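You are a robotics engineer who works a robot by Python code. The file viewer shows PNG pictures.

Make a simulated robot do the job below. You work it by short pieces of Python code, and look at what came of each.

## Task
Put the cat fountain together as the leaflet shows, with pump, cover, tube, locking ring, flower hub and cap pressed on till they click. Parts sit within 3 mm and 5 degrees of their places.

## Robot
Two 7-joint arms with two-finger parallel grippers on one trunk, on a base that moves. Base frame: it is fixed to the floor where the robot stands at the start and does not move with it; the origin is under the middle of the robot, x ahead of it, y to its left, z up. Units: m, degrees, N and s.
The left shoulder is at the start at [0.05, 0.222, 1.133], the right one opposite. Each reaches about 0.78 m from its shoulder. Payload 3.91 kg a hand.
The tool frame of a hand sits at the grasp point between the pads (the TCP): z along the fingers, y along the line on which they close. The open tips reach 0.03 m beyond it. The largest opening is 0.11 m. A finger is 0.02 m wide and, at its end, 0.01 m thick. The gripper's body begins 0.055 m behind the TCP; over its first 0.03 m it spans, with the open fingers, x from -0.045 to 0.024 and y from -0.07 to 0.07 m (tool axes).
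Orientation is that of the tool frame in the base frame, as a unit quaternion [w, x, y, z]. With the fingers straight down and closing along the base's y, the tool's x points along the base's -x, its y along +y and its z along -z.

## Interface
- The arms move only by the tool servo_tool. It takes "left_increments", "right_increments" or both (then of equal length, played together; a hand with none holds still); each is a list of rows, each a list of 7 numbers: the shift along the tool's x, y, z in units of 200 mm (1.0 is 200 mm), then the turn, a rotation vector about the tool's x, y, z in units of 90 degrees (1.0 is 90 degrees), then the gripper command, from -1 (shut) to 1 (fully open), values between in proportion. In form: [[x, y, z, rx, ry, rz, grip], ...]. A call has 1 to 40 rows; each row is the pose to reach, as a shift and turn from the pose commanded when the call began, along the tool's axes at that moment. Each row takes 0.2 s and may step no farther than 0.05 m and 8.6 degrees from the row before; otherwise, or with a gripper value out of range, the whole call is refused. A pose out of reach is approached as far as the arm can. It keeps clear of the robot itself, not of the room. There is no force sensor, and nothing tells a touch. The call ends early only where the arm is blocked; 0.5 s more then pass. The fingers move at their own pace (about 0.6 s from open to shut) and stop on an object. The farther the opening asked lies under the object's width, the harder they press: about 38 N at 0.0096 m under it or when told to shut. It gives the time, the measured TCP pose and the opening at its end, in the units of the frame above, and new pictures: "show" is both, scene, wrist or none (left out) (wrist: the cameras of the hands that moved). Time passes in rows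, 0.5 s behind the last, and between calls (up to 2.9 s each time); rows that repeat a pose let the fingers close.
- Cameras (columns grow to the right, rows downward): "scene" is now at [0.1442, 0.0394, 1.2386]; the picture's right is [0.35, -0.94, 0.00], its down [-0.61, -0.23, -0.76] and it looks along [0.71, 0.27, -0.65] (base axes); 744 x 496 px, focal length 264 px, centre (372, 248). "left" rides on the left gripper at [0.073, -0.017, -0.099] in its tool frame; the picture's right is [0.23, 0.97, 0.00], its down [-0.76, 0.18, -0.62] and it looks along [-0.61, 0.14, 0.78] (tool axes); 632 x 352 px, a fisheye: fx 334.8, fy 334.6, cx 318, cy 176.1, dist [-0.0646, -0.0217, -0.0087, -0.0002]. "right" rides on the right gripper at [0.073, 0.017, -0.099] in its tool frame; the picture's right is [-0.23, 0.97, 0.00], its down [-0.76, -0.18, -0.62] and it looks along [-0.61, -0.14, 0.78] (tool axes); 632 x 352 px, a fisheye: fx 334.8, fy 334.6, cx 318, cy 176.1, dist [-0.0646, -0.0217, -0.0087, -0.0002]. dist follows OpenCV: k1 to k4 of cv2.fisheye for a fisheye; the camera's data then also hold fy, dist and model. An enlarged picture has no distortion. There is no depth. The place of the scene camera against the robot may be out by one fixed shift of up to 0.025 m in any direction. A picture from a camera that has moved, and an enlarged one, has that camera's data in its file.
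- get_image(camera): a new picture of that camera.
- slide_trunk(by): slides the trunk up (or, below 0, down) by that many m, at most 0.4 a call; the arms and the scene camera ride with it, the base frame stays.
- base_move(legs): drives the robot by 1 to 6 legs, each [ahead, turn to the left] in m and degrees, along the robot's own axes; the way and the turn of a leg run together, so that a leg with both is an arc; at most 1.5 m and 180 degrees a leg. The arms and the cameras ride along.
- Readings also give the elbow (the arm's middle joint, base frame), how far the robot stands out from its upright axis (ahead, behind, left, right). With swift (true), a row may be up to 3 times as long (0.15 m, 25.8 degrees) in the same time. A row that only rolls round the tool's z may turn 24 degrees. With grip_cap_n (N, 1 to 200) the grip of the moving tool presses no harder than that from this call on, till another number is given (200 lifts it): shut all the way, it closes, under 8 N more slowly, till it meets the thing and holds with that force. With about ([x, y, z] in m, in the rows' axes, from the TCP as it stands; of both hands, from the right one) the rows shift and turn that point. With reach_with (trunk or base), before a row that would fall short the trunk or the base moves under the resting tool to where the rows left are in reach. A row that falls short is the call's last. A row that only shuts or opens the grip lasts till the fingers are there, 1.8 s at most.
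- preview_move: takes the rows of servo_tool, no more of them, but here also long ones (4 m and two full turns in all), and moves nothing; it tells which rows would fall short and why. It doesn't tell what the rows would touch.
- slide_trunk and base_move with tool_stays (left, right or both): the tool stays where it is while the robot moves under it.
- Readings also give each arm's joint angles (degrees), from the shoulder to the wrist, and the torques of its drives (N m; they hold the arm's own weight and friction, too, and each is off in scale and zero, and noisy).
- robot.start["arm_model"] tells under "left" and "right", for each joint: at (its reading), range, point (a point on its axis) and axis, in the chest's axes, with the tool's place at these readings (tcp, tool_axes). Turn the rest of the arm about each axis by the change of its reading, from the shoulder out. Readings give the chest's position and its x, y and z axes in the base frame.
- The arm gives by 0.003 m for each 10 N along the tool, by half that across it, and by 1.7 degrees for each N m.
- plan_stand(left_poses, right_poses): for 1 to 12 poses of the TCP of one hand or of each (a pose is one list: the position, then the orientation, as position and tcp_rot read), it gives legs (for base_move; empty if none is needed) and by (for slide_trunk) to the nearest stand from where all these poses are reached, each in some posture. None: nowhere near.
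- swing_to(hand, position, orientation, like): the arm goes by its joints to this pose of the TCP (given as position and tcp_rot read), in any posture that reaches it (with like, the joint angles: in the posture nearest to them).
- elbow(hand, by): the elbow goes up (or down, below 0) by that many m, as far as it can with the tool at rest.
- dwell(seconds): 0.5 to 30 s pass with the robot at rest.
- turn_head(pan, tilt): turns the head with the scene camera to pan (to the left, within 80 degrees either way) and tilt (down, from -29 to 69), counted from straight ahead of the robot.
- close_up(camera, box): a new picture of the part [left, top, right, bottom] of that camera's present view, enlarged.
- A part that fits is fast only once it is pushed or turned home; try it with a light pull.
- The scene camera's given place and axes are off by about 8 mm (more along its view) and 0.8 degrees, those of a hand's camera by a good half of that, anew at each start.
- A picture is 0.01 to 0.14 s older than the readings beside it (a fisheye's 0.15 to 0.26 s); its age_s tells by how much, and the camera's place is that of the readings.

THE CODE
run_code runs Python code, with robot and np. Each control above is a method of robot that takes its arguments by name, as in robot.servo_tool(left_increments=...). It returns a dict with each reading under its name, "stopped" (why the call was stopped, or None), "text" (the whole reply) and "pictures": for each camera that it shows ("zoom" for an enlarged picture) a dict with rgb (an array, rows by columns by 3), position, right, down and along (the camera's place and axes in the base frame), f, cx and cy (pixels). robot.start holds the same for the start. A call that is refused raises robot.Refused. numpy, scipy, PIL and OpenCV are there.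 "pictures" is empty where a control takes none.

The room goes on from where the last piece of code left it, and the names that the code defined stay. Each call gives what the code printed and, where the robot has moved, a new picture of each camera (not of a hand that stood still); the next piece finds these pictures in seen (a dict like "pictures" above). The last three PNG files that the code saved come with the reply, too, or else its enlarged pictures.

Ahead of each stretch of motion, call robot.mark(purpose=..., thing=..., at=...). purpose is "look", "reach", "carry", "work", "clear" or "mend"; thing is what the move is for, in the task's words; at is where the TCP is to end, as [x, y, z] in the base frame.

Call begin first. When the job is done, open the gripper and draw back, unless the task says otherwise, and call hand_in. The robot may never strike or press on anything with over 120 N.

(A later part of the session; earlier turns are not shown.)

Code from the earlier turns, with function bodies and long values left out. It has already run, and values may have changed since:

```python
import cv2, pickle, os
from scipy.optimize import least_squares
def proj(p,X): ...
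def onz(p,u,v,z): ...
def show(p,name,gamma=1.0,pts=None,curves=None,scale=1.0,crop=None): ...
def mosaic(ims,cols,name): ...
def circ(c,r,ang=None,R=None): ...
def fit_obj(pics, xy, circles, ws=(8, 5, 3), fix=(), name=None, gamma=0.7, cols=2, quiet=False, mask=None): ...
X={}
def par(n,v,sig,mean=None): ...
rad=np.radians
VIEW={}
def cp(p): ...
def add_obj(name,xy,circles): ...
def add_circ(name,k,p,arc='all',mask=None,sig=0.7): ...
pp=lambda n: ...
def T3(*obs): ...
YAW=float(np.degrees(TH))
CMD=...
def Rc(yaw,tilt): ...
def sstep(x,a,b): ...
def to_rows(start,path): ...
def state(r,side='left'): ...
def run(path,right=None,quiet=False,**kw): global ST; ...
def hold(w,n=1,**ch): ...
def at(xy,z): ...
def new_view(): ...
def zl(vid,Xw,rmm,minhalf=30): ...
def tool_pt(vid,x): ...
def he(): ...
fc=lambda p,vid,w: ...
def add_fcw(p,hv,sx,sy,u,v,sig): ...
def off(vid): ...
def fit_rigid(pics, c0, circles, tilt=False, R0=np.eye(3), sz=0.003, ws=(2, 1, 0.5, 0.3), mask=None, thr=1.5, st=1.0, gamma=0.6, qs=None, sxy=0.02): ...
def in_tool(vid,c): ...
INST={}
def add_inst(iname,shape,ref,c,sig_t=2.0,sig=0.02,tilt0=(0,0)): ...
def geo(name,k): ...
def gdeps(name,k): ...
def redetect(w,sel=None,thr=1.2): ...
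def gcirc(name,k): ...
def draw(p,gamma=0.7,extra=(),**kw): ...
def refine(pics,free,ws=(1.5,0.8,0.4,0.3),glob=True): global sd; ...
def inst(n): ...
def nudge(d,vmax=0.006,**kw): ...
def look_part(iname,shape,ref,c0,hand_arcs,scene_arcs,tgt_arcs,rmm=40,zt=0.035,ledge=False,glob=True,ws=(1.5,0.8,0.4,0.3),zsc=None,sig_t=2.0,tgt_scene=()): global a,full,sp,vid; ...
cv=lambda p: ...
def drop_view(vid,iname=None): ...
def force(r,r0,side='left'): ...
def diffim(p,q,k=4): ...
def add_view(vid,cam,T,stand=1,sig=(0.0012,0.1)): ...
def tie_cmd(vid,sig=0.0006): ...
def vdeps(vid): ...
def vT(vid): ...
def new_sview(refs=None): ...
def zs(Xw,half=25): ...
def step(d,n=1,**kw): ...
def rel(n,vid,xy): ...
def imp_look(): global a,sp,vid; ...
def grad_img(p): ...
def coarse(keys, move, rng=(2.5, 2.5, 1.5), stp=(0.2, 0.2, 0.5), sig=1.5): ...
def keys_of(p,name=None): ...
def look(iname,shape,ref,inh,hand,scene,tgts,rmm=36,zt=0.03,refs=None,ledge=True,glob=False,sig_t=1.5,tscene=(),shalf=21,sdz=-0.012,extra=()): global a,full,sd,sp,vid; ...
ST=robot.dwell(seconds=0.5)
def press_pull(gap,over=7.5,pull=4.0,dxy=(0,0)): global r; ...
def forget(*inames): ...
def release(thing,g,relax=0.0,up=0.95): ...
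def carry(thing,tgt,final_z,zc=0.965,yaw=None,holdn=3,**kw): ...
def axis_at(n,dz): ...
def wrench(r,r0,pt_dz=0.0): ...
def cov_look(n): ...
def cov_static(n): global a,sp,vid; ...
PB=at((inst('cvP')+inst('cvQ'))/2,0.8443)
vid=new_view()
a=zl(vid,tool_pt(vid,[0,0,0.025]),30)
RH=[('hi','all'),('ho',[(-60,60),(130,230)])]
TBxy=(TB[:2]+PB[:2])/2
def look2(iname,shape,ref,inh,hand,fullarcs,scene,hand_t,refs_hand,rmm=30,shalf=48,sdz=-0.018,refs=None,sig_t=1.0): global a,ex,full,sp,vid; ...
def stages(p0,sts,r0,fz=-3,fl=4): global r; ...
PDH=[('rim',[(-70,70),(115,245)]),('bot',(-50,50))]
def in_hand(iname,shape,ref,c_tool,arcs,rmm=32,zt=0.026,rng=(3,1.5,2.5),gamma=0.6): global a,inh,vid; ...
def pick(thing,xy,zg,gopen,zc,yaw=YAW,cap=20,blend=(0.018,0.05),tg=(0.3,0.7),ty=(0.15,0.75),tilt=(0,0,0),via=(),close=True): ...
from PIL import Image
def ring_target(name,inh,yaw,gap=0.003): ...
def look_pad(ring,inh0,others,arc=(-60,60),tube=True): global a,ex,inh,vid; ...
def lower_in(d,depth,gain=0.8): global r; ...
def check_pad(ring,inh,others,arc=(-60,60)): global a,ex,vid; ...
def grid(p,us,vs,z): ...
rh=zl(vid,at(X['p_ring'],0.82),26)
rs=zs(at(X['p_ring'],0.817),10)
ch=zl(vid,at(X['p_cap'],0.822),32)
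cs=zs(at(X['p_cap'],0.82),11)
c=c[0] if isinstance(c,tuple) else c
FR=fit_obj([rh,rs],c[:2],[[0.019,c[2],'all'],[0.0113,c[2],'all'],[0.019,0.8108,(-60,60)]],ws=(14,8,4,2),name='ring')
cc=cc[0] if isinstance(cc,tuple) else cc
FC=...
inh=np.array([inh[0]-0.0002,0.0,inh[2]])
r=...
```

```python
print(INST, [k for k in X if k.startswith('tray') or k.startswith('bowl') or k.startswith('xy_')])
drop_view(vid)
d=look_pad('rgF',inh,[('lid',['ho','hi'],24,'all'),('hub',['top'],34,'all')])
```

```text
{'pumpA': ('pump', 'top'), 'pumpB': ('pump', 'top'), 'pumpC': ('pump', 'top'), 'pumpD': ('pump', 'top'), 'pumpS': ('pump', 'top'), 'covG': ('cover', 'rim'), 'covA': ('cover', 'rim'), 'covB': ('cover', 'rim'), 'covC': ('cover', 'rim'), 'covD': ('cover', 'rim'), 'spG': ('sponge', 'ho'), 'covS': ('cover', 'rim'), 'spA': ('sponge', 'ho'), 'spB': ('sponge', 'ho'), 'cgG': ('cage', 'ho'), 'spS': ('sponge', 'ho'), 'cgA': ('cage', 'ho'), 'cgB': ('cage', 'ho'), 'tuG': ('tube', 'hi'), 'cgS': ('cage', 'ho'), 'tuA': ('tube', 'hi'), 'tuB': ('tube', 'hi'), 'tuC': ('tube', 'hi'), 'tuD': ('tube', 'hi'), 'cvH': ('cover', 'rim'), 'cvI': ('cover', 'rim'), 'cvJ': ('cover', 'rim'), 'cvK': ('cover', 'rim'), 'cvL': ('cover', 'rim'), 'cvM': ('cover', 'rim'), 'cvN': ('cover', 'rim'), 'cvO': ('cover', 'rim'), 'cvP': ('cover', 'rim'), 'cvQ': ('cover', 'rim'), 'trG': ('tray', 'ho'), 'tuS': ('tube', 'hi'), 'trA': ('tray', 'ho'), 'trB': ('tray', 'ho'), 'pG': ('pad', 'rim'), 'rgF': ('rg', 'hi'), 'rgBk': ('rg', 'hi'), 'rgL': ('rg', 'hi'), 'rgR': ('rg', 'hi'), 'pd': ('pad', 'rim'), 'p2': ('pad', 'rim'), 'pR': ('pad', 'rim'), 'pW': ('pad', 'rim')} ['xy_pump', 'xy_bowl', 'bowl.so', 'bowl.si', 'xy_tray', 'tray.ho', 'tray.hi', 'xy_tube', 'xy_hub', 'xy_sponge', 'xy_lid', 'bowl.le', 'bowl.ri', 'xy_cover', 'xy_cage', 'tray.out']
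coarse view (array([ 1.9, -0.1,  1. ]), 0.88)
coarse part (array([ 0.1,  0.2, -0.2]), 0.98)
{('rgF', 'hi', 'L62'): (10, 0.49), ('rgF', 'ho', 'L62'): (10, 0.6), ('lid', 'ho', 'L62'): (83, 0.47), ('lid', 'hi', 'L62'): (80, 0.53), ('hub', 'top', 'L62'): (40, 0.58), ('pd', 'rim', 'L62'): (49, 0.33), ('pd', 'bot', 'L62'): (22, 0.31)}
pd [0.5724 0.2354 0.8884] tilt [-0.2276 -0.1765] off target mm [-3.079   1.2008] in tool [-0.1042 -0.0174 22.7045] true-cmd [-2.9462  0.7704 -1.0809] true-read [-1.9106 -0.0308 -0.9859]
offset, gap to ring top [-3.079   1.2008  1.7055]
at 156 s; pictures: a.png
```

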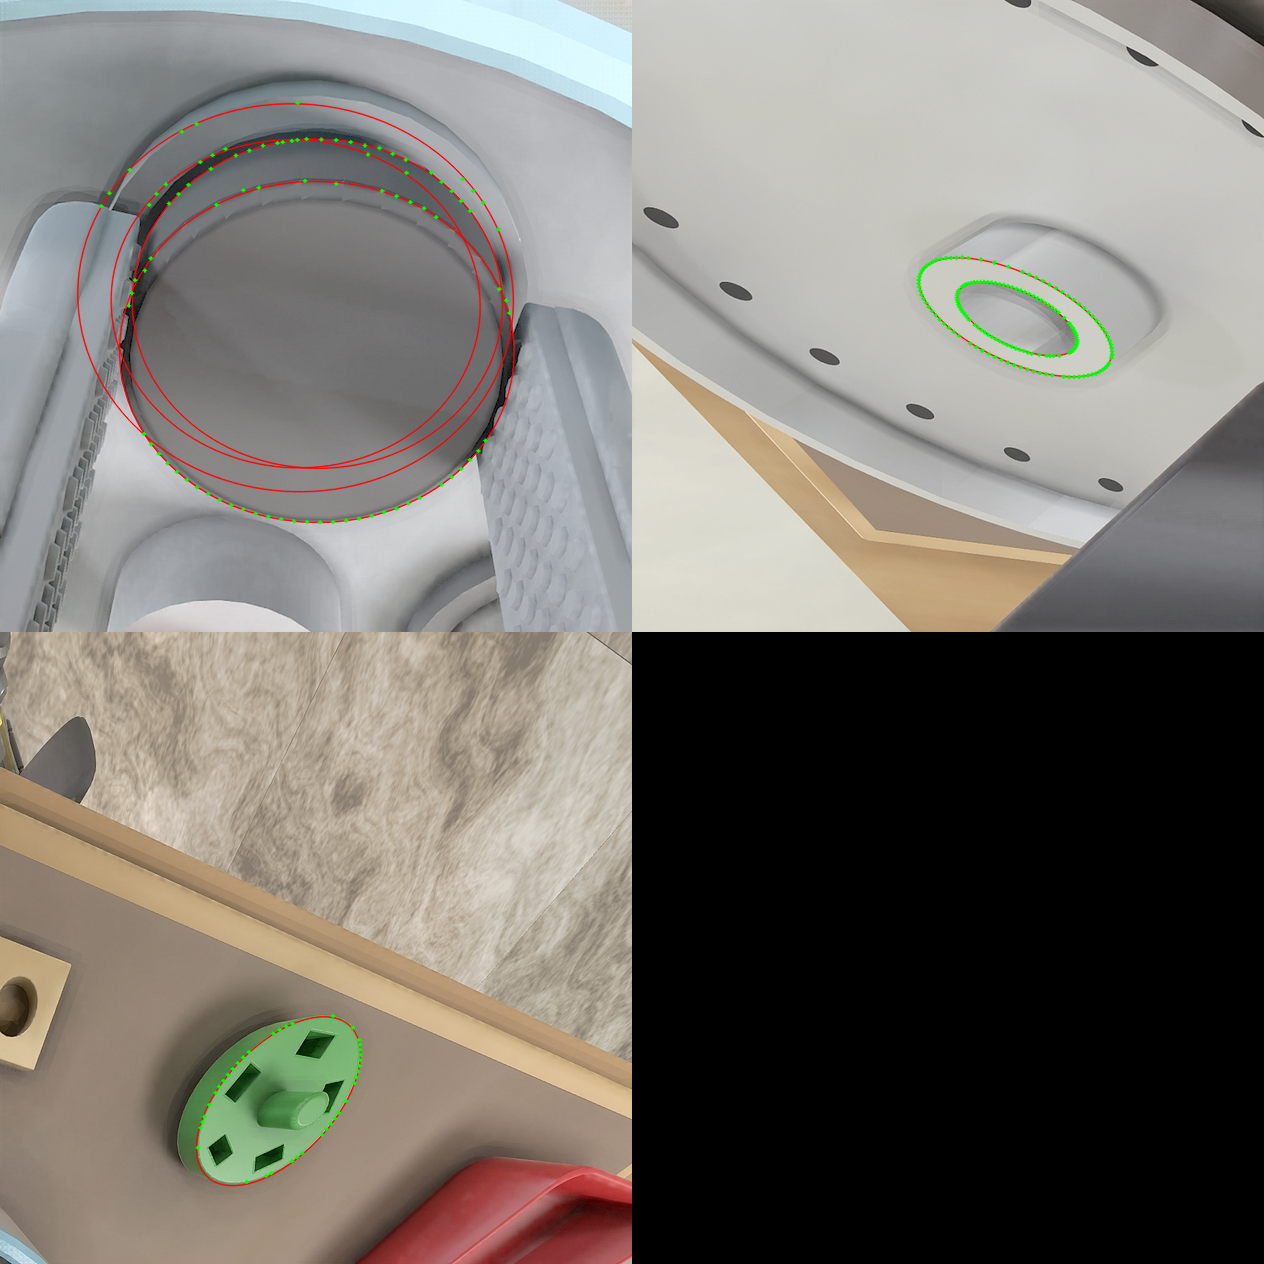

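```python
drop_view(vid)
add_inst('trS','tray','ho',[TBxy[0],TBxy[1],0.8869],0.01,sig=0.0003)
print(TBxy,(inst('rgF')+inst('rgBk')+inst('rgL')+inst('rgR'))/4)
X['i_trS'][:2]=((inst('rgF')+inst('rgBk')+inst('rgL')+inst('rgR'))/4)[:2]
d=look_pad('rgF',inh,[('trS',['ho','hi'],24,(-80,80))])
```

```text
[0.6263 0.2545] [0.6257 0.2537 0.8738]
coarse view (array([0.5, 0.9, 0.5]), 0.9)
coarse part (array([ 0.1,  0.1, -0.2]), 0.98)
{('rgF', 'hi', 'L63'): (17, 0.37), ('rgF', 'ho', 'L63'): (22, 0.44), ('trS', 'ho', 'L63'): (38, 0.45), ('trS', 'hi', 'L63'): (38, 0.34), ('pd', 'rim', 'L63'): (51, 0.29), ('pd', 'bot', 'L63'): (23, 0.29)}
pd [0.574  0.2344 0.8888] tilt [ 0.104  -0.0274] off target mm [-1.5186  0.1804] in tool [-0.1022 -0.0949 22.724 ] true-cmd [-1.4029 -0.1336 -0.639 ] true-read [-0.3673 -0.9348 -0.5441]
offset, gap to ring top [-1.5186  0.1804  2.128 ]
at 156 s; pictures: a.png
```

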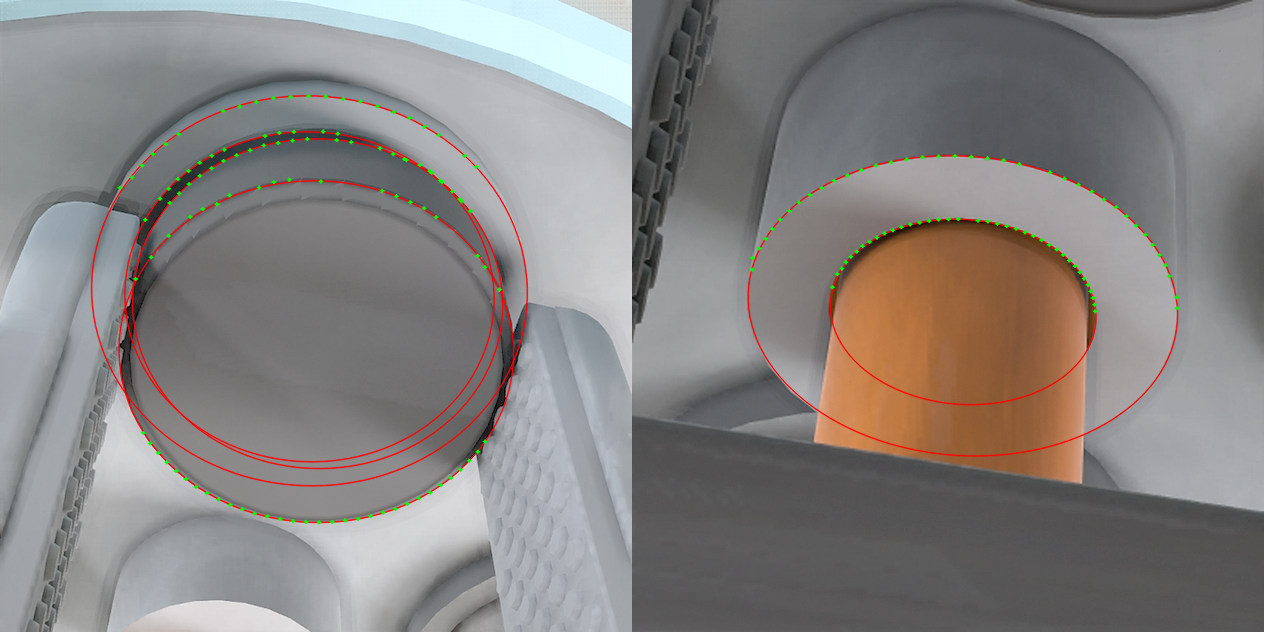

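```python
lower_in(d,4.8,gain=0.8)
d=check_pad('rgF',inh,[('trS',['ho','hi'],24,(-80,80))])
```

```text
t 157.0 stopped None | pos [0.5747 0.2343 0.9054] meas-cmd mm [-1.75 -0.15  0.13] rot [-0.13  0.09  0.05] w 0.0424 q [57.8, 83.7, -64.3, 118.3, 84.2, -86.0, 72.3] chest z 1.1357
force [-0.3  0.1 -0.4] sank 6.700000000000039
coarse view (array([-0.7, -0.3,  0. ]), 0.92)
{('rgF', 'hi', 'L64'): (24, 0.47), ('rgF', 'ho', 'L64'): (25, 0.67), ('trS', 'ho', 'L64'): (37, 0.55), ('trS', 'hi', 'L64'): (39, 0.38)}
offset, bottom against ring top [ 0.0999  0.0908 -3.9871] true-cmd [-0.9629 -0.067   0.174 ]
at 157 s; pictures: scene, left, a.png
```

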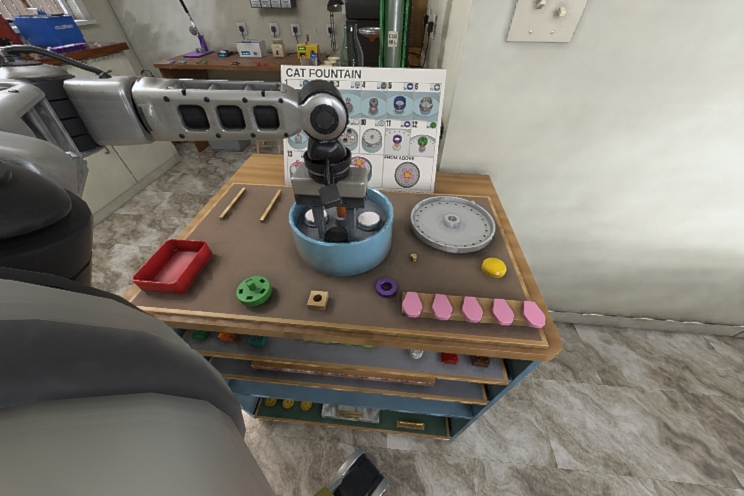

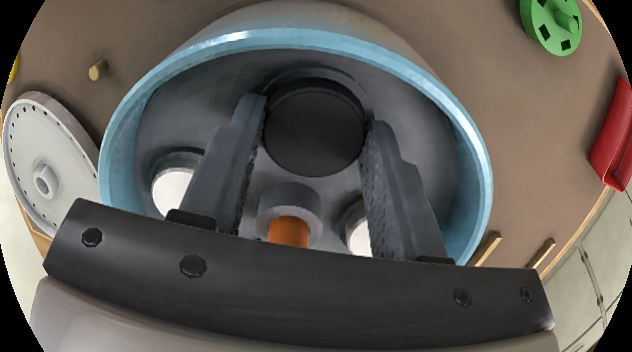

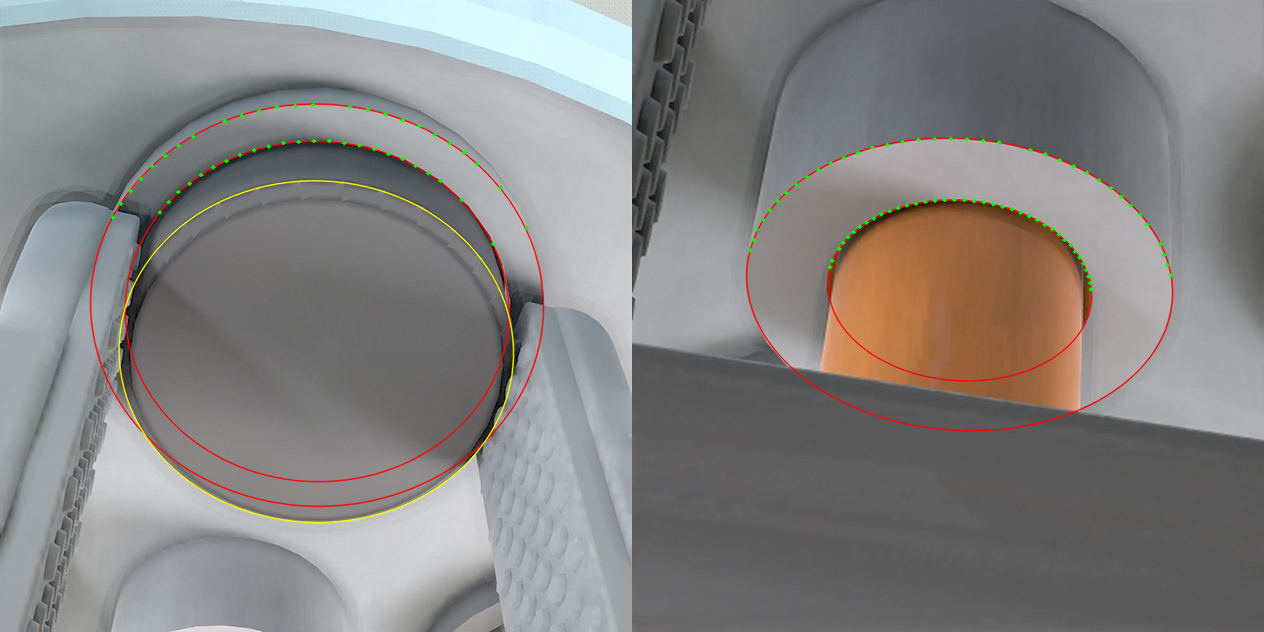

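```python
sv,pics=new_sview()
Lc=geo('lid','ho')[0]
s1=zs(Lc,34); s2=zs(Lc,9); h1=zl(vid,Lc,100); h2=zl(vid,Lc,25)
mosaic([show(p,None,1.1) for p in (s1,s2,h1,h2)],2,'a.png')
print(Lc)
```

```text
[0.7801 0.06   0.837 ]
at 157 s; pictures: a.png
```

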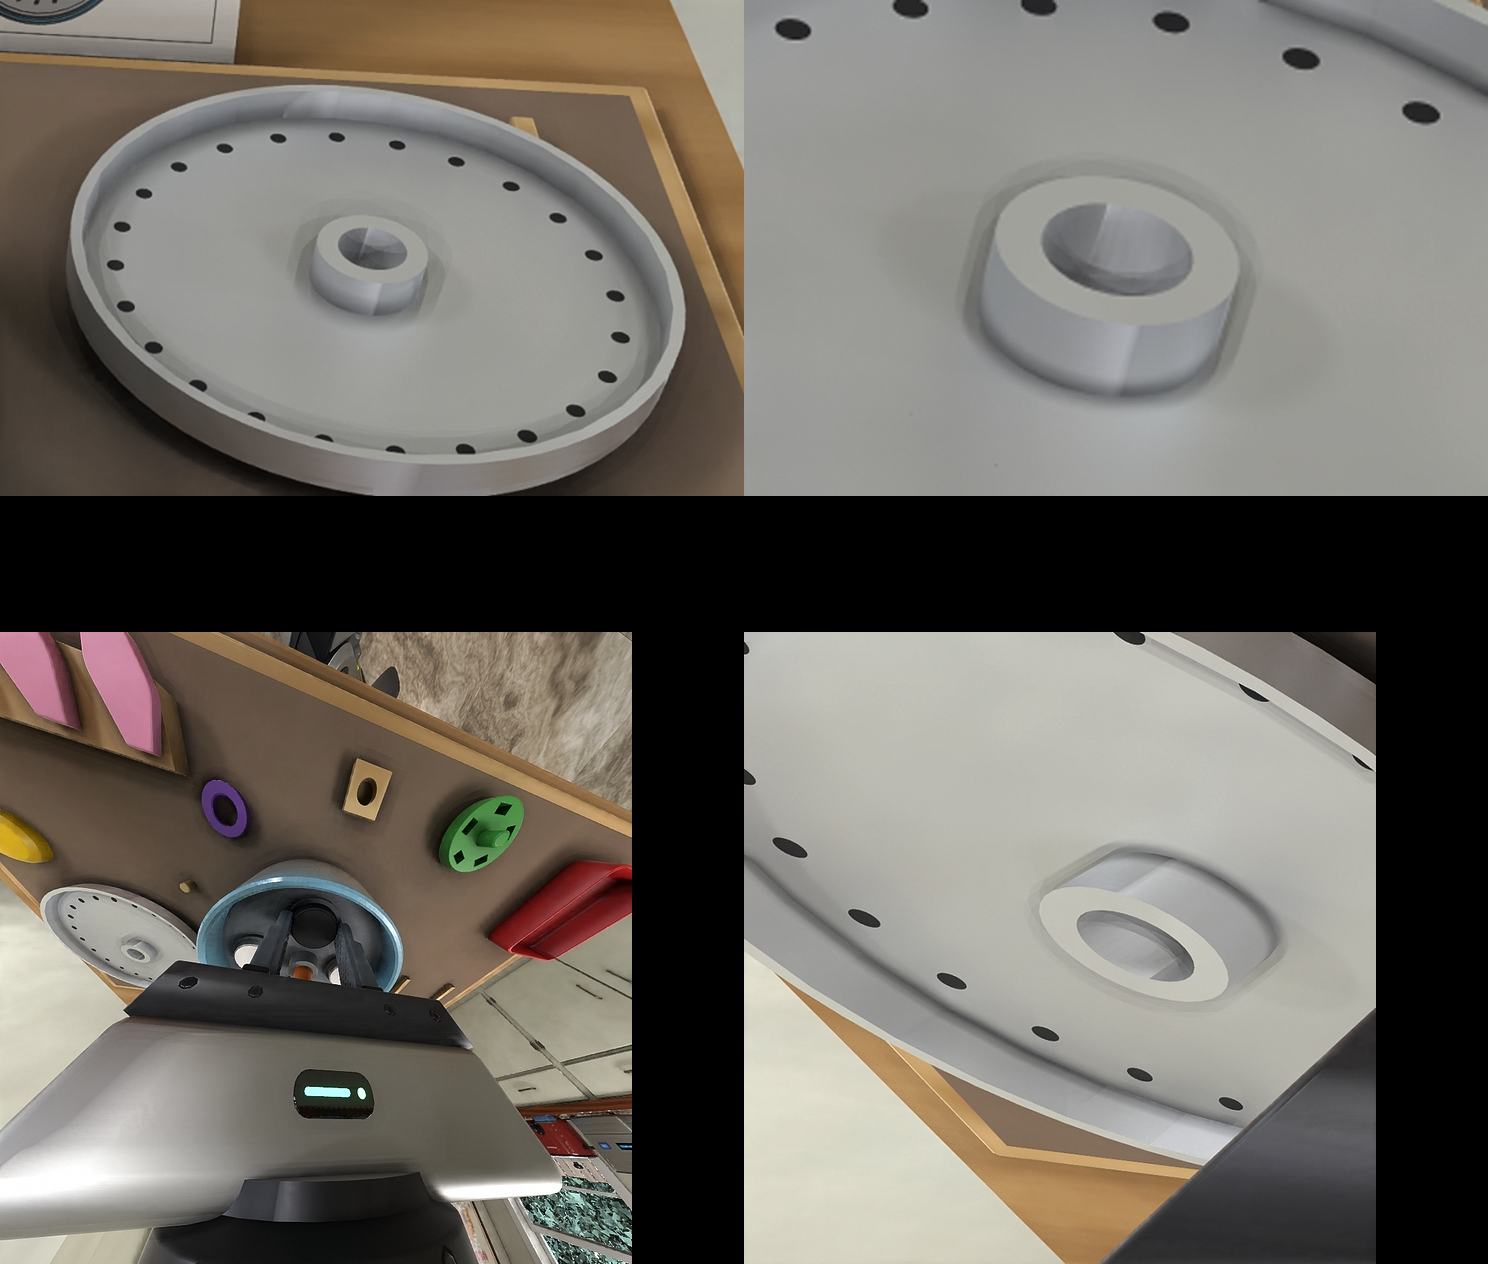

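```python
s1=zs(Lc+[0,0,-0.006],37)
FL=fit_obj([s1,s2],Lc[:2],[[0.01693,0.837,{1:'all'}],[0.0935,0.837,{0:'all'}],[0.0895,0.837,{0:'all'}],[0.0935,0.822,{0:(-70,70)}],[0.017,0.825,{1:(-60,60)}]],ws=(8,5,3,2),fix=('z0','r4'),name='lid',gamma=1.0)
mosaic(FL['ims'],2,'a.png')
# ring of dots
g=cv2.cvtColor(s1['rgb'],cv2.COLOR_RGB2GRAY)
n,lab,st,cen_=cv2.connectedComponentsWithStats((g<75).astype(np.uint8))
dots=[cen_[i] for i in range(1,n) if 70<st[i,4]<220]
q=cp(s1)
def fd(x): 
    P=np.array([onz(q,u,v,x[0]) for u,v in dots]); return (np.hypot(*(P[:,:2]-FL['x'][:2]).T)-x[1])*1000
s=least_squares(fd,[0.825,0.078],loss='cauchy',x_scale=0.001); print(s.x,np.round(s.fun,1))
P=np.array([onz(q,u,v,s.x[0]) for u,v in dots]); an=np.degrees(np.arctan2(*(P[:,:2]-FL['x'][:2]).T[::-1]))-YAW; print(np.round(np.sort(an),1))
```

```text
lid xy [0.78 0.06] (r 16.93 z 837.0) (r 93.32 z 835.1) (r 91.05 z 836.7) (r 93.21 z 820.9) (r 17.00 z 824.0) med res 0.17
[0.8244 0.0778] [ -0.1  -0.1  -0.1  -0.1  -0.1  -0.1  -0.    0.1   0.    0.2 -66.7   0.    0.3   0.1   0.4   0.1   0.3   0.1  -0.3   0.1   0.1  -0.3  -0.9]
[-180.  -165.  -150.  -135.  -120.  -104.9  -89.9  -74.9  -60.   -45.   -30.   -14.9    0.1    1.3   15.2   30.2   45.3   60.2   75.2   90.2  105.2
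  120.1  135. ]
at 157 s; pictures: a.png
```

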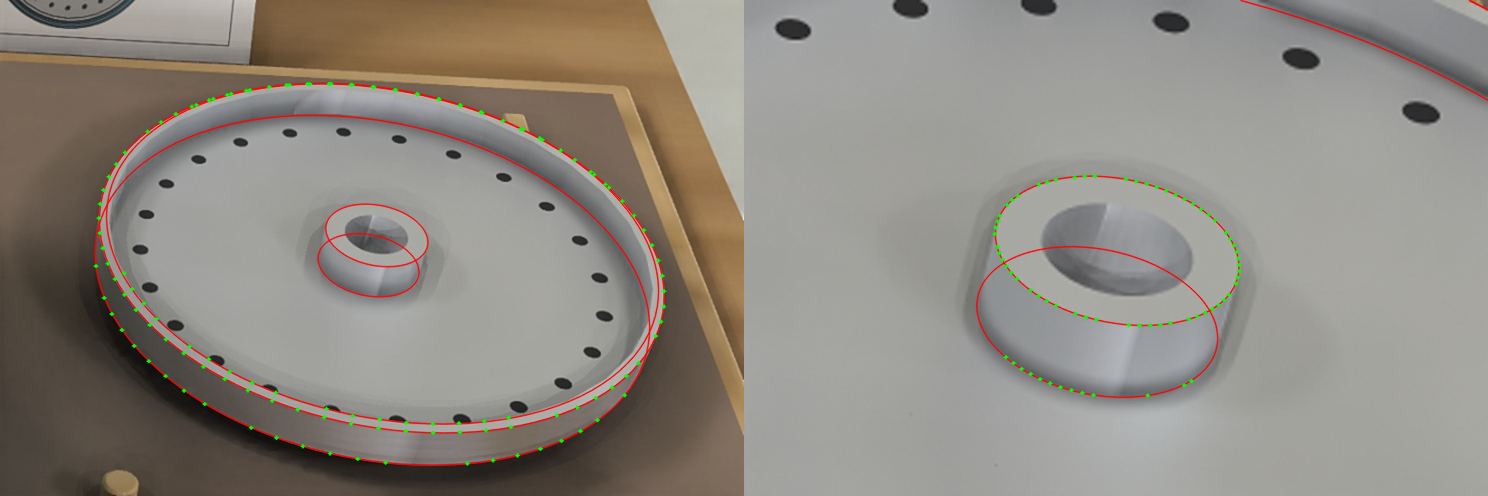

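```python
release('black filter pad',0.052,relax=0.8)
r=pick('lid plate',Lc[:2],0.8555,0.052,0.96,yaw=YAW,blend=(0.02,0.06),tilt=[rad(0.4),0,0],close=False)
par('lid.out',[0.09332,0.8351],[0.001,0.002]); par('lid.outb',[0.09321,0.8209],[0.001,0.002]); par('lid.base',[0.017,0.824],[0.001,0.002])
vid=new_view(); sv,pics=new_sview([('tuS',['hi'],'all'),('hub',['top'],'all')])
a=zl(vid,Lc,28)
for k,ar in RH: add_circ('lid',k,a,ar)
print(coarse(keys_of(a),vid)); refine([a],['v_'+vid],ws=(0.8,0.4,0.3),glob=False); print(off(vid)*1000, in_tool(vid,Lc)*1000)
sp=zs(at(PB,0.885),36)
mosaic([draw(a,1.0),show(sp)],2,'a.png')
```

```text
t 161.4 stopped None | pos [0.7781 0.0594 0.857 ] meas-cmd mm [-1.99 -0.59  1.5 ] rot [0.45 0.08 0.16] w 0.0522 q [72.9, 26.6, -70.7, 48.2, 70.8, -88.3, 57.6] chest z 1.1354
(array([0.5, 0.5, 0. ]), 0.87)
{('lid', 'hi', 'L65'): (74, 0.37), ('lid', 'ho', 'L65'): (50, 0.28)}
[-2.2417 -1.0134  1.1768] [-2.4226 -0.0337 19.6853]
Traceback (most recent call last):
  File "code115", line 9, in <module>
    mosaic([draw(a,1.0),show(sp)],2,'a.png')
                        ~~~~^^^^
TypeError: show() missing 1 required positional argument: 'name'
at 161 s; pictures: scene, left, 506_zoom.png, 507_zoom.png, 508_zoom.png
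```

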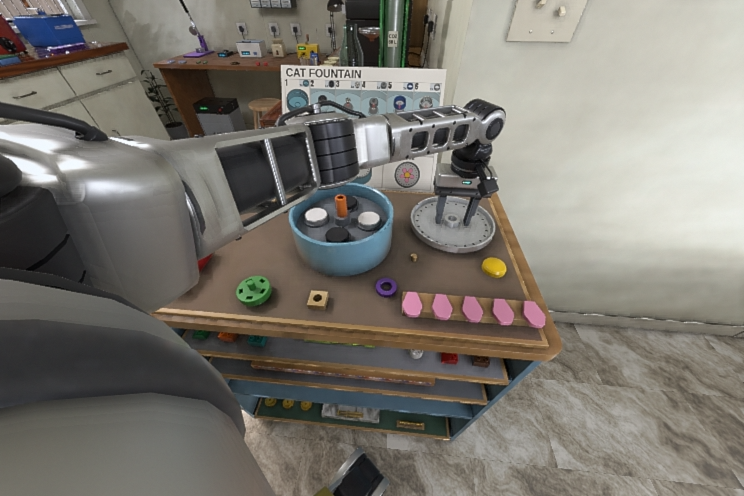

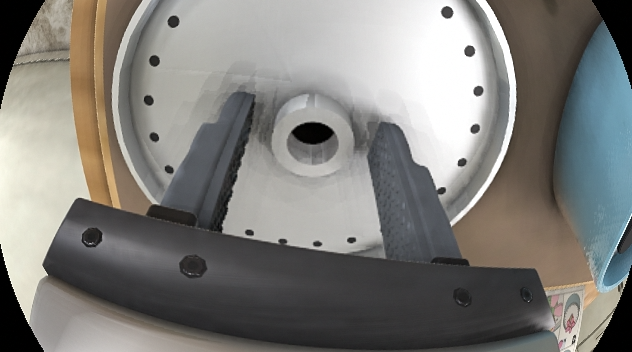

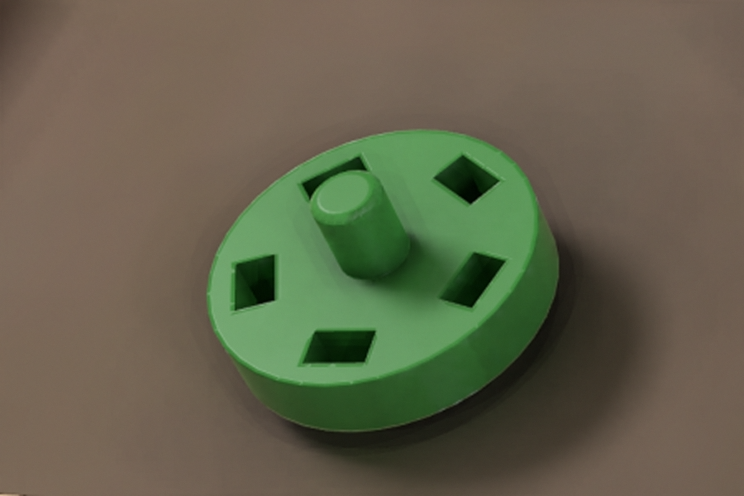

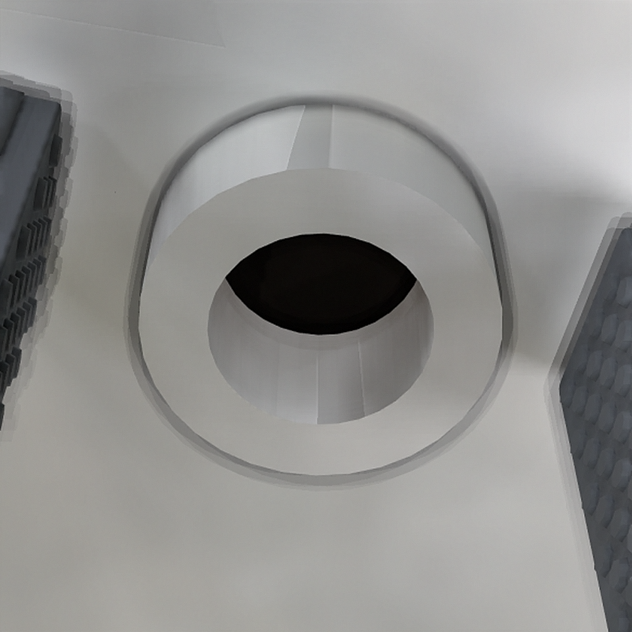

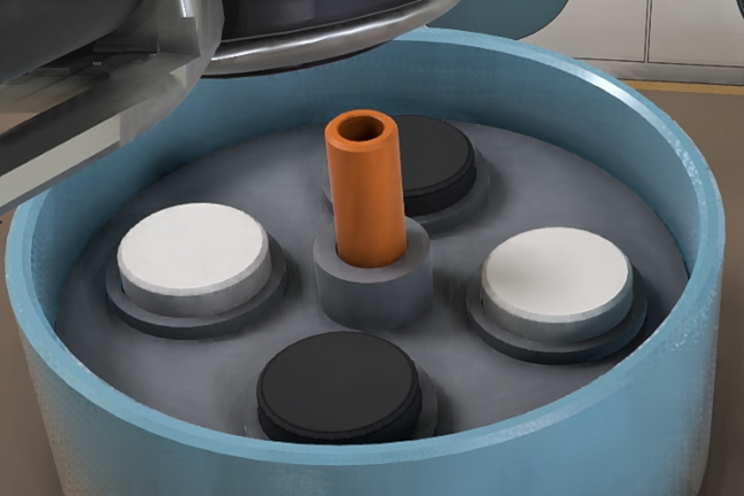

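```python
ims=[]
for n,ar in (('rgF',(-90,270)),('rgL','all'),('rgR','all'),('rgBk',(30,200))):
    c=inst(n); c[2]=0.8817; p=zs(c,10)
    f=fit_rigid([p],c,[(0.0219,0,'all')],tilt=True,sz=0.003,sxy=0.0004,st=3,ws=(1.2,0.8,0.5,0.3))
    print(n,(f['c']-c)*1000,f['tilt'],f['res'],f['n']); ims.append(show(p,None,0.6,curves=[proj(cp(p),circ(c,0.0219))]))
mosaic(ims,2,'a.png'); print(ST['left_elbow'])
```

```text
rgF [-0.2965  0.4795 -0.5754] [-0.1807  0.1259] 0.485214460508842 50
rgL [ 0.1031 -0.1257 -0.0108] [ 0.1724 -0.3441] 0.2107288639556888 55
rgR [-0.1081  0.1196 -1.1349] [-0.024  -0.4886] 0.25244094845528386 59
rgBk [-0.0608  0.0852 -0.418 ] [0.7154 0.0351] 0.31569086794878043 38
[0.5364, 0.216, 1.0635]
at 161 s; pictures: a.png
```

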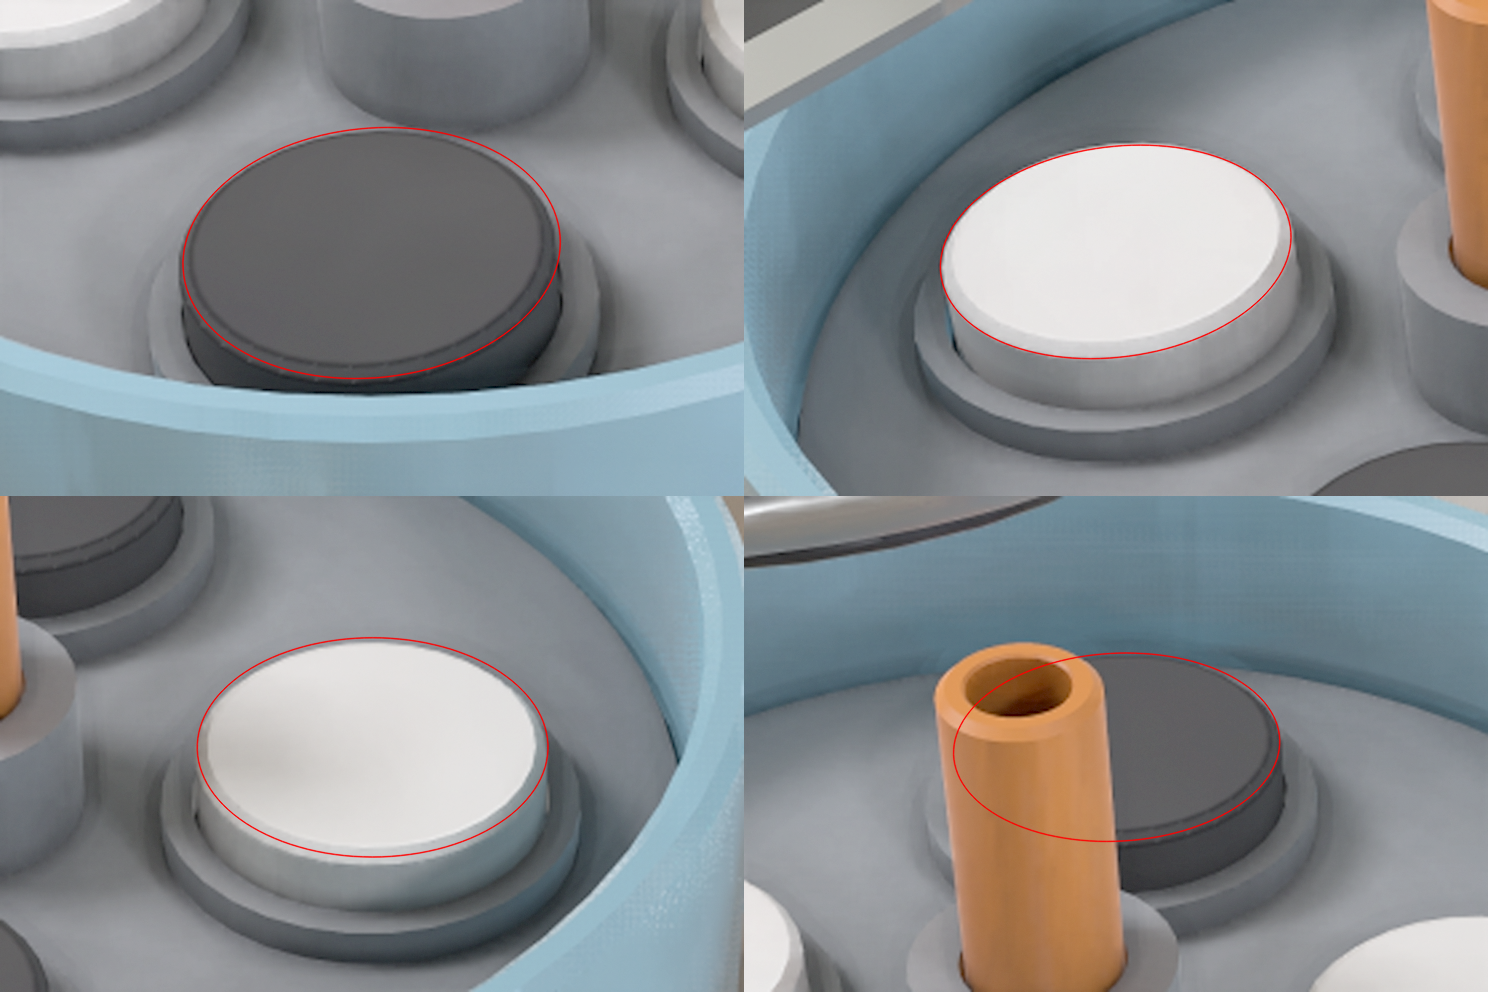

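```python
inh=in_tool(vid,Lc); inh[1]=0
r=run(hold(CMD['left'],1,g=0.0),grip_cap_n=30)
TU=inst('tuS')
if 0.031<r['left_width']<0.035:
    R=Rc(YAW,CMD['left']['tilt']); tgt=at(TU,TU[2]+0.003+0.016)-R@inh+[0.0005,0.0006,0]; print(tgt)
    r=carry('lid plate',tgt,0.923,zc=0.98,blend=[0.05,0.014])
    vid=new_view(); a=zl(vid,tool_pt(vid,[0,0,0.024]),24); Image.fromarray(show(a,None,0.8)).save('a.png')
```

```text
t 162.5 stopped None | pos [0.7782 0.0595 0.857 ] meas-cmd mm [-1.89 -0.49  1.5 ] rot [0.45 0.08 0.16] w 0.0338 q [72.9, 26.6, -70.7, 48.2, 70.8, -88.3, 57.6] chest z 1.1354
[0.6243 0.254  0.9653]
t 165.8 stopped None | pos [0.6268 0.2543 0.966 ] meas-cmd mm [2.46 0.32 0.74] rot [0.43 0.2  0.16] w 0.0335 q [66.1, 78.3, -59.4, 105.7, 87.1, -98.5, 64.1] chest z 1.138
at 166 s; pictures: scene, left, a.png
```

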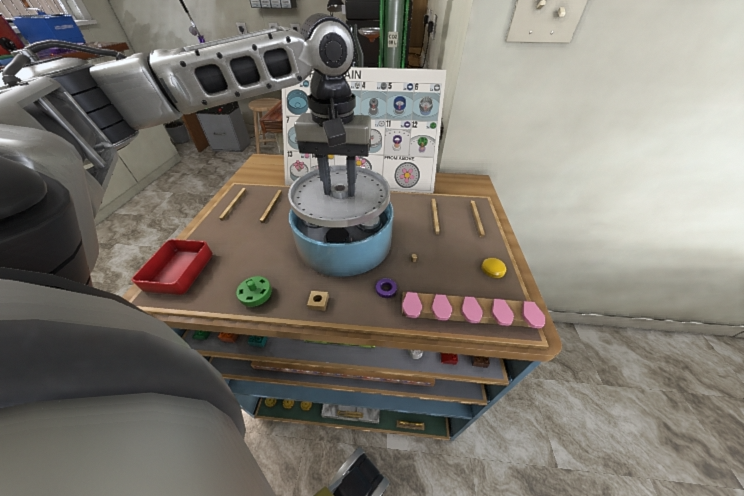

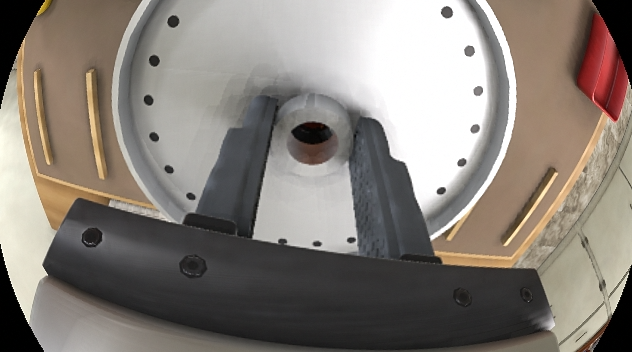

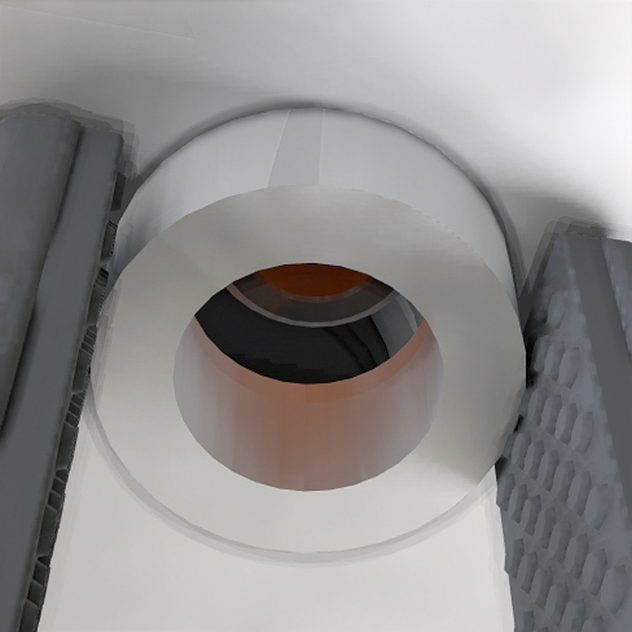

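```python
drop_view(vid)
add_obj('ring',FR['x'][:2],{'top':(0.01888,0.8212),'hi':(0.0104,0.8207),'bot':(0.01874,0.8118)})
for p in (rh,rs):
    add_circ('ring','top',p); add_circ('ring','hi',p); add_circ('ring','bot',p,(-60,60))
refine([rh,rs],['xy_ring','ring.top','ring.hi','ring.bot'],ws=(0.5,0.3),glob=False); print(X['xy_ring'],X['ring.top'],X['ring.hi'],X['ring.bot'])
print({k:X[k] for k in X if k.startswith('tube.')})
SREF=[('ring',['top','hi'],'all'),('hub',['top'],'all')]
par('lid.hb',[0.0105,0.821],[0.0001,0.001])
vid=new_view(); tie_cmd(vid,0.001); sv,pics=new_sview(SREF)
a=zl(vid,tool_pt(vid,[0,0,0.024]),24); sp=zs(tool_pt(vid,inh)+[0,0,-0.012],42)
full=robot.get_image(camera='left')['pictures']['left']; full.update(cam='left',vid=vid)
add_inst('ldA','lid','ho',tool_pt(vid,inh),1.0)
add_circ('ldA','hi',a); add_circ('ldA','ho',a,[(-50,50),(130,230)]); add_circ('ldA','hb',a,(130,230)); add_circ('ldA','out',full,[(60,125),(-125,-60)],sig=0.4)
print('coarse part',coarse(keys_of(a,'ldA'),'ldA',rng=(0.6,0.6,0.6),stp=(0.1,0.1,0.2),sig=0.5))
refine([a,full],['i_ldA','lid.hb'],ws=(0.6,0.4,0.3),glob=False); rel('ldA',vid,TU)
add_circ('ldA','out',sp,[(-150,150)]); add_circ('ldA','outb',sp,(-70,70))
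c0=inst('ldA'); print('coarse scene',coarse(keys_of(sp,'ldA'),'ldA',rng=(2.4,2.4,1.5))); X['v_'+vid][:3]+=VIEW[vid]['T'][:3,:3].T@(inst('ldA')-c0)
refine([a,full,sp],['v_'+vid,'i_ldA','v_'+sv],ws=(0.8,0.5,0.3),glob=False); rel('ldA',vid,TU)
ex=[circ(TU,r_) for r_ in (0.0063,0.0088)]+[circ(TU-[0,0,0.0012],0.010)]
mosaic([draw(a,0.55,extra=ex),draw(sp,0.8),draw(full)],2,'a.png')
```

```text
{('ring', 'top', 'L60'): (75, 0.32), ('ring', 'hi', 'L60'): (80, 0.22), ('ring', 'bot', 'L60'): (18, 0.58), ('ring', 'top', 'S60'): (51, 0.52), ('ring', 'hi', 'S60'): (58, 0.57), ('ring', 'bot', 'S60'): (17, 0.41)}
[0.5496 0.1194] [0.0189 0.8212] [0.0104 0.8206] [0.0187 0.8117]
{'tube.hi': array([0.0063, 0.8764]), 'tube.ho': array([0.01  , 0.8756]), 'tube.bot': array([0.0098, 0.8118])}
coarse part (array([ 0.1, -0.1,  0. ]), 0.92)
{('ldA', 'hi', 'L67'): (82, 0.73), ('ldA', 'ho', 'L67'): (46, 0.17), ('ldA', 'hb', 'L67'): (24, 0.23), ('ldA', 'out', 'L67'): (26, 0.31)}
ldA [0.6291 0.2553 0.9463] tilt [-0.1872  0.0291] off target mm [2.9659 0.8655] in tool [-2.4682 -0.0926 19.7414] true-cmd [2.4603 0.3183 0.7398] true-read [0. 0. 0.]
coarse scene (array([-0.6,  0.6,  0. ]), 0.96)
{('ldA', 'hi', 'L67'): (81, 0.74), ('ldA', 'ho', 'L67'): (44, 0.17), ('ldA', 'hb', 'L67'): (22, 0.21), ('ldA', 'out', 'L67'): (26, 0.32), ('ldA', 'out', 'S67'): (70, 0.1), ('ldA', 'outb', 'S67'): (32, 0.12)}
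ldA [0.6284 0.2555 0.9466] tilt [-0.1723  0.0634] off target mm [2.2583 1.067 ] in tool [-2.4708 -0.0949 19.7405] true-cmd [1.7562 0.5157 1.0463] true-read [-0.7042  0.1974  0.3065]
at 166 s; pictures: a.png
```

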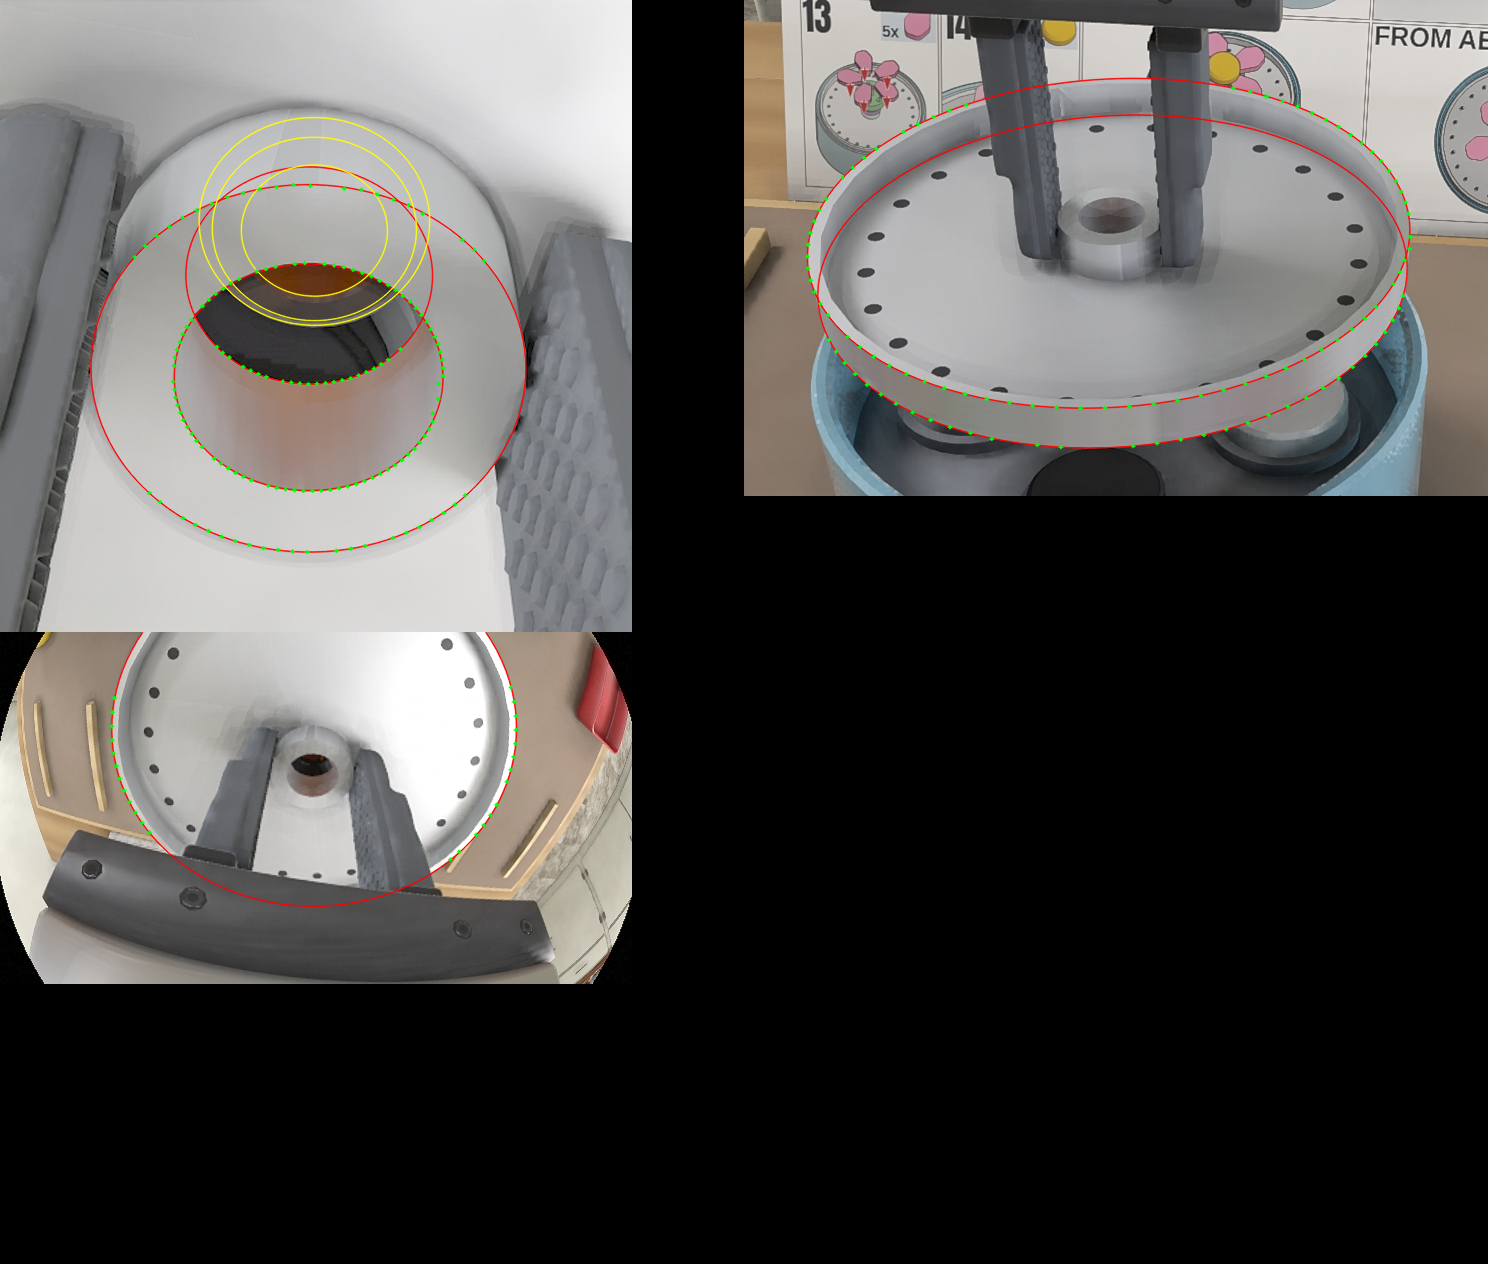

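```python
def look_lid(name,tube=True):
    global vid,a,sp,full,inh
    vid=new_view(); tie_cmd(vid,0.001); sv,pics=new_sview(SREF)
    a=zl(vid,tool_pt(vid,[0,0,0.02]),24); sp=zs(tool_pt(vid,inh)+[0,0,-0.012],42)
    full=robot.get_image(camera='left')['pictures']['left']; full.update(cam='left',vid=vid)
    add_inst(name,'lid','ho',tool_pt(vid,inh),1.0)
    if tube: add_circ(name,'hi',a)
    else: add_circ(name,'hi',a,(-60,60))
    add_circ(name,'ho',a,[(-50,50),(130,230)] if tube else (-50,50)); add_circ(name,'out',full,[(60,125),(-125,-60)],sig=0.4)
    print('coarse part',coarse(keys_of(a,name),name,rng=(0.6,0.6,0.6),stp=(0.1,0.1,0.2),sig=0.5))
    refine([a,full],['i_'+name],ws=(0.6,0.4,0.3),glob=False)
    add_circ(name,'out',sp,[(-150,150)])
    if tube: add_circ(name,'outb',sp,(-70,70))
    c0=inst(name); print('coarse scene',coarse(keys_of(sp,name),name,rng=(2.4,2.4,1.5))); X['v_'+vid][:3]+=VIEW[vid]['T'][:3,:3].T@(inst(name)-c0)
    refine([a,full,sp],['v_'+vid,'i_'+name,'v_'+sv],ws=(0.8,0.5,0.3),glob=False); rel(name,vid,TU)
    ex=[circ(TU,r_) for r_ in (0.0063,0.0088)]+[circ(TU-[0,0,0.0012],0.010)]
    mosaic([draw(a,0.55,extra=ex),draw(sp,0.8)],2,'a.png')
r=step([-1.9,-0.8,-2.8],3)
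look_lid('ldB')
```

```text
t 166.9 stopped None | pos [0.6238 0.2531 0.9634] meas-cmd mm [ 1.36 -0.08  0.94] rot [0.43 0.2  0.16] w 0.0335 q [65.6, 78.6, -59.6, 106.5, 87.0, -97.8, 64.7] chest z 1.138
coarse part (array([ 0.2, -0.1, -0.2]), 0.92)
{('ldB', 'hi', 'L68'): (81, 0.65), ('ldB', 'ho', 'L68'): (46, 0.26), ('ldB', 'out', 'L68'): (26, 0.21)}
coarse scene (array([-0.4, -0.4, -0.5]), 0.96)
{('ldB', 'hi', 'L68'): (82, 0.63), ('ldB', 'ho', 'L68'): (48, 0.33), ('ldB', 'out', 'L68'): (23, 0.21), ('ldB', 'out', 'S68'): (66, 0.11), ('ldB', 'outb', 'S68'): (30, 0.12)}
ldB [0.6256 0.2538 0.9432] tilt [-0.1699  0.0746] off target mm [-0.462  -0.6182] in tool [-2.4759 -0.1486 19.7941] true-cmd [ 0.8988 -0.3205  0.5567] true-read [-0.4615 -0.2388 -0.3831]
at 167 s; pictures: scene, left, a.png
```

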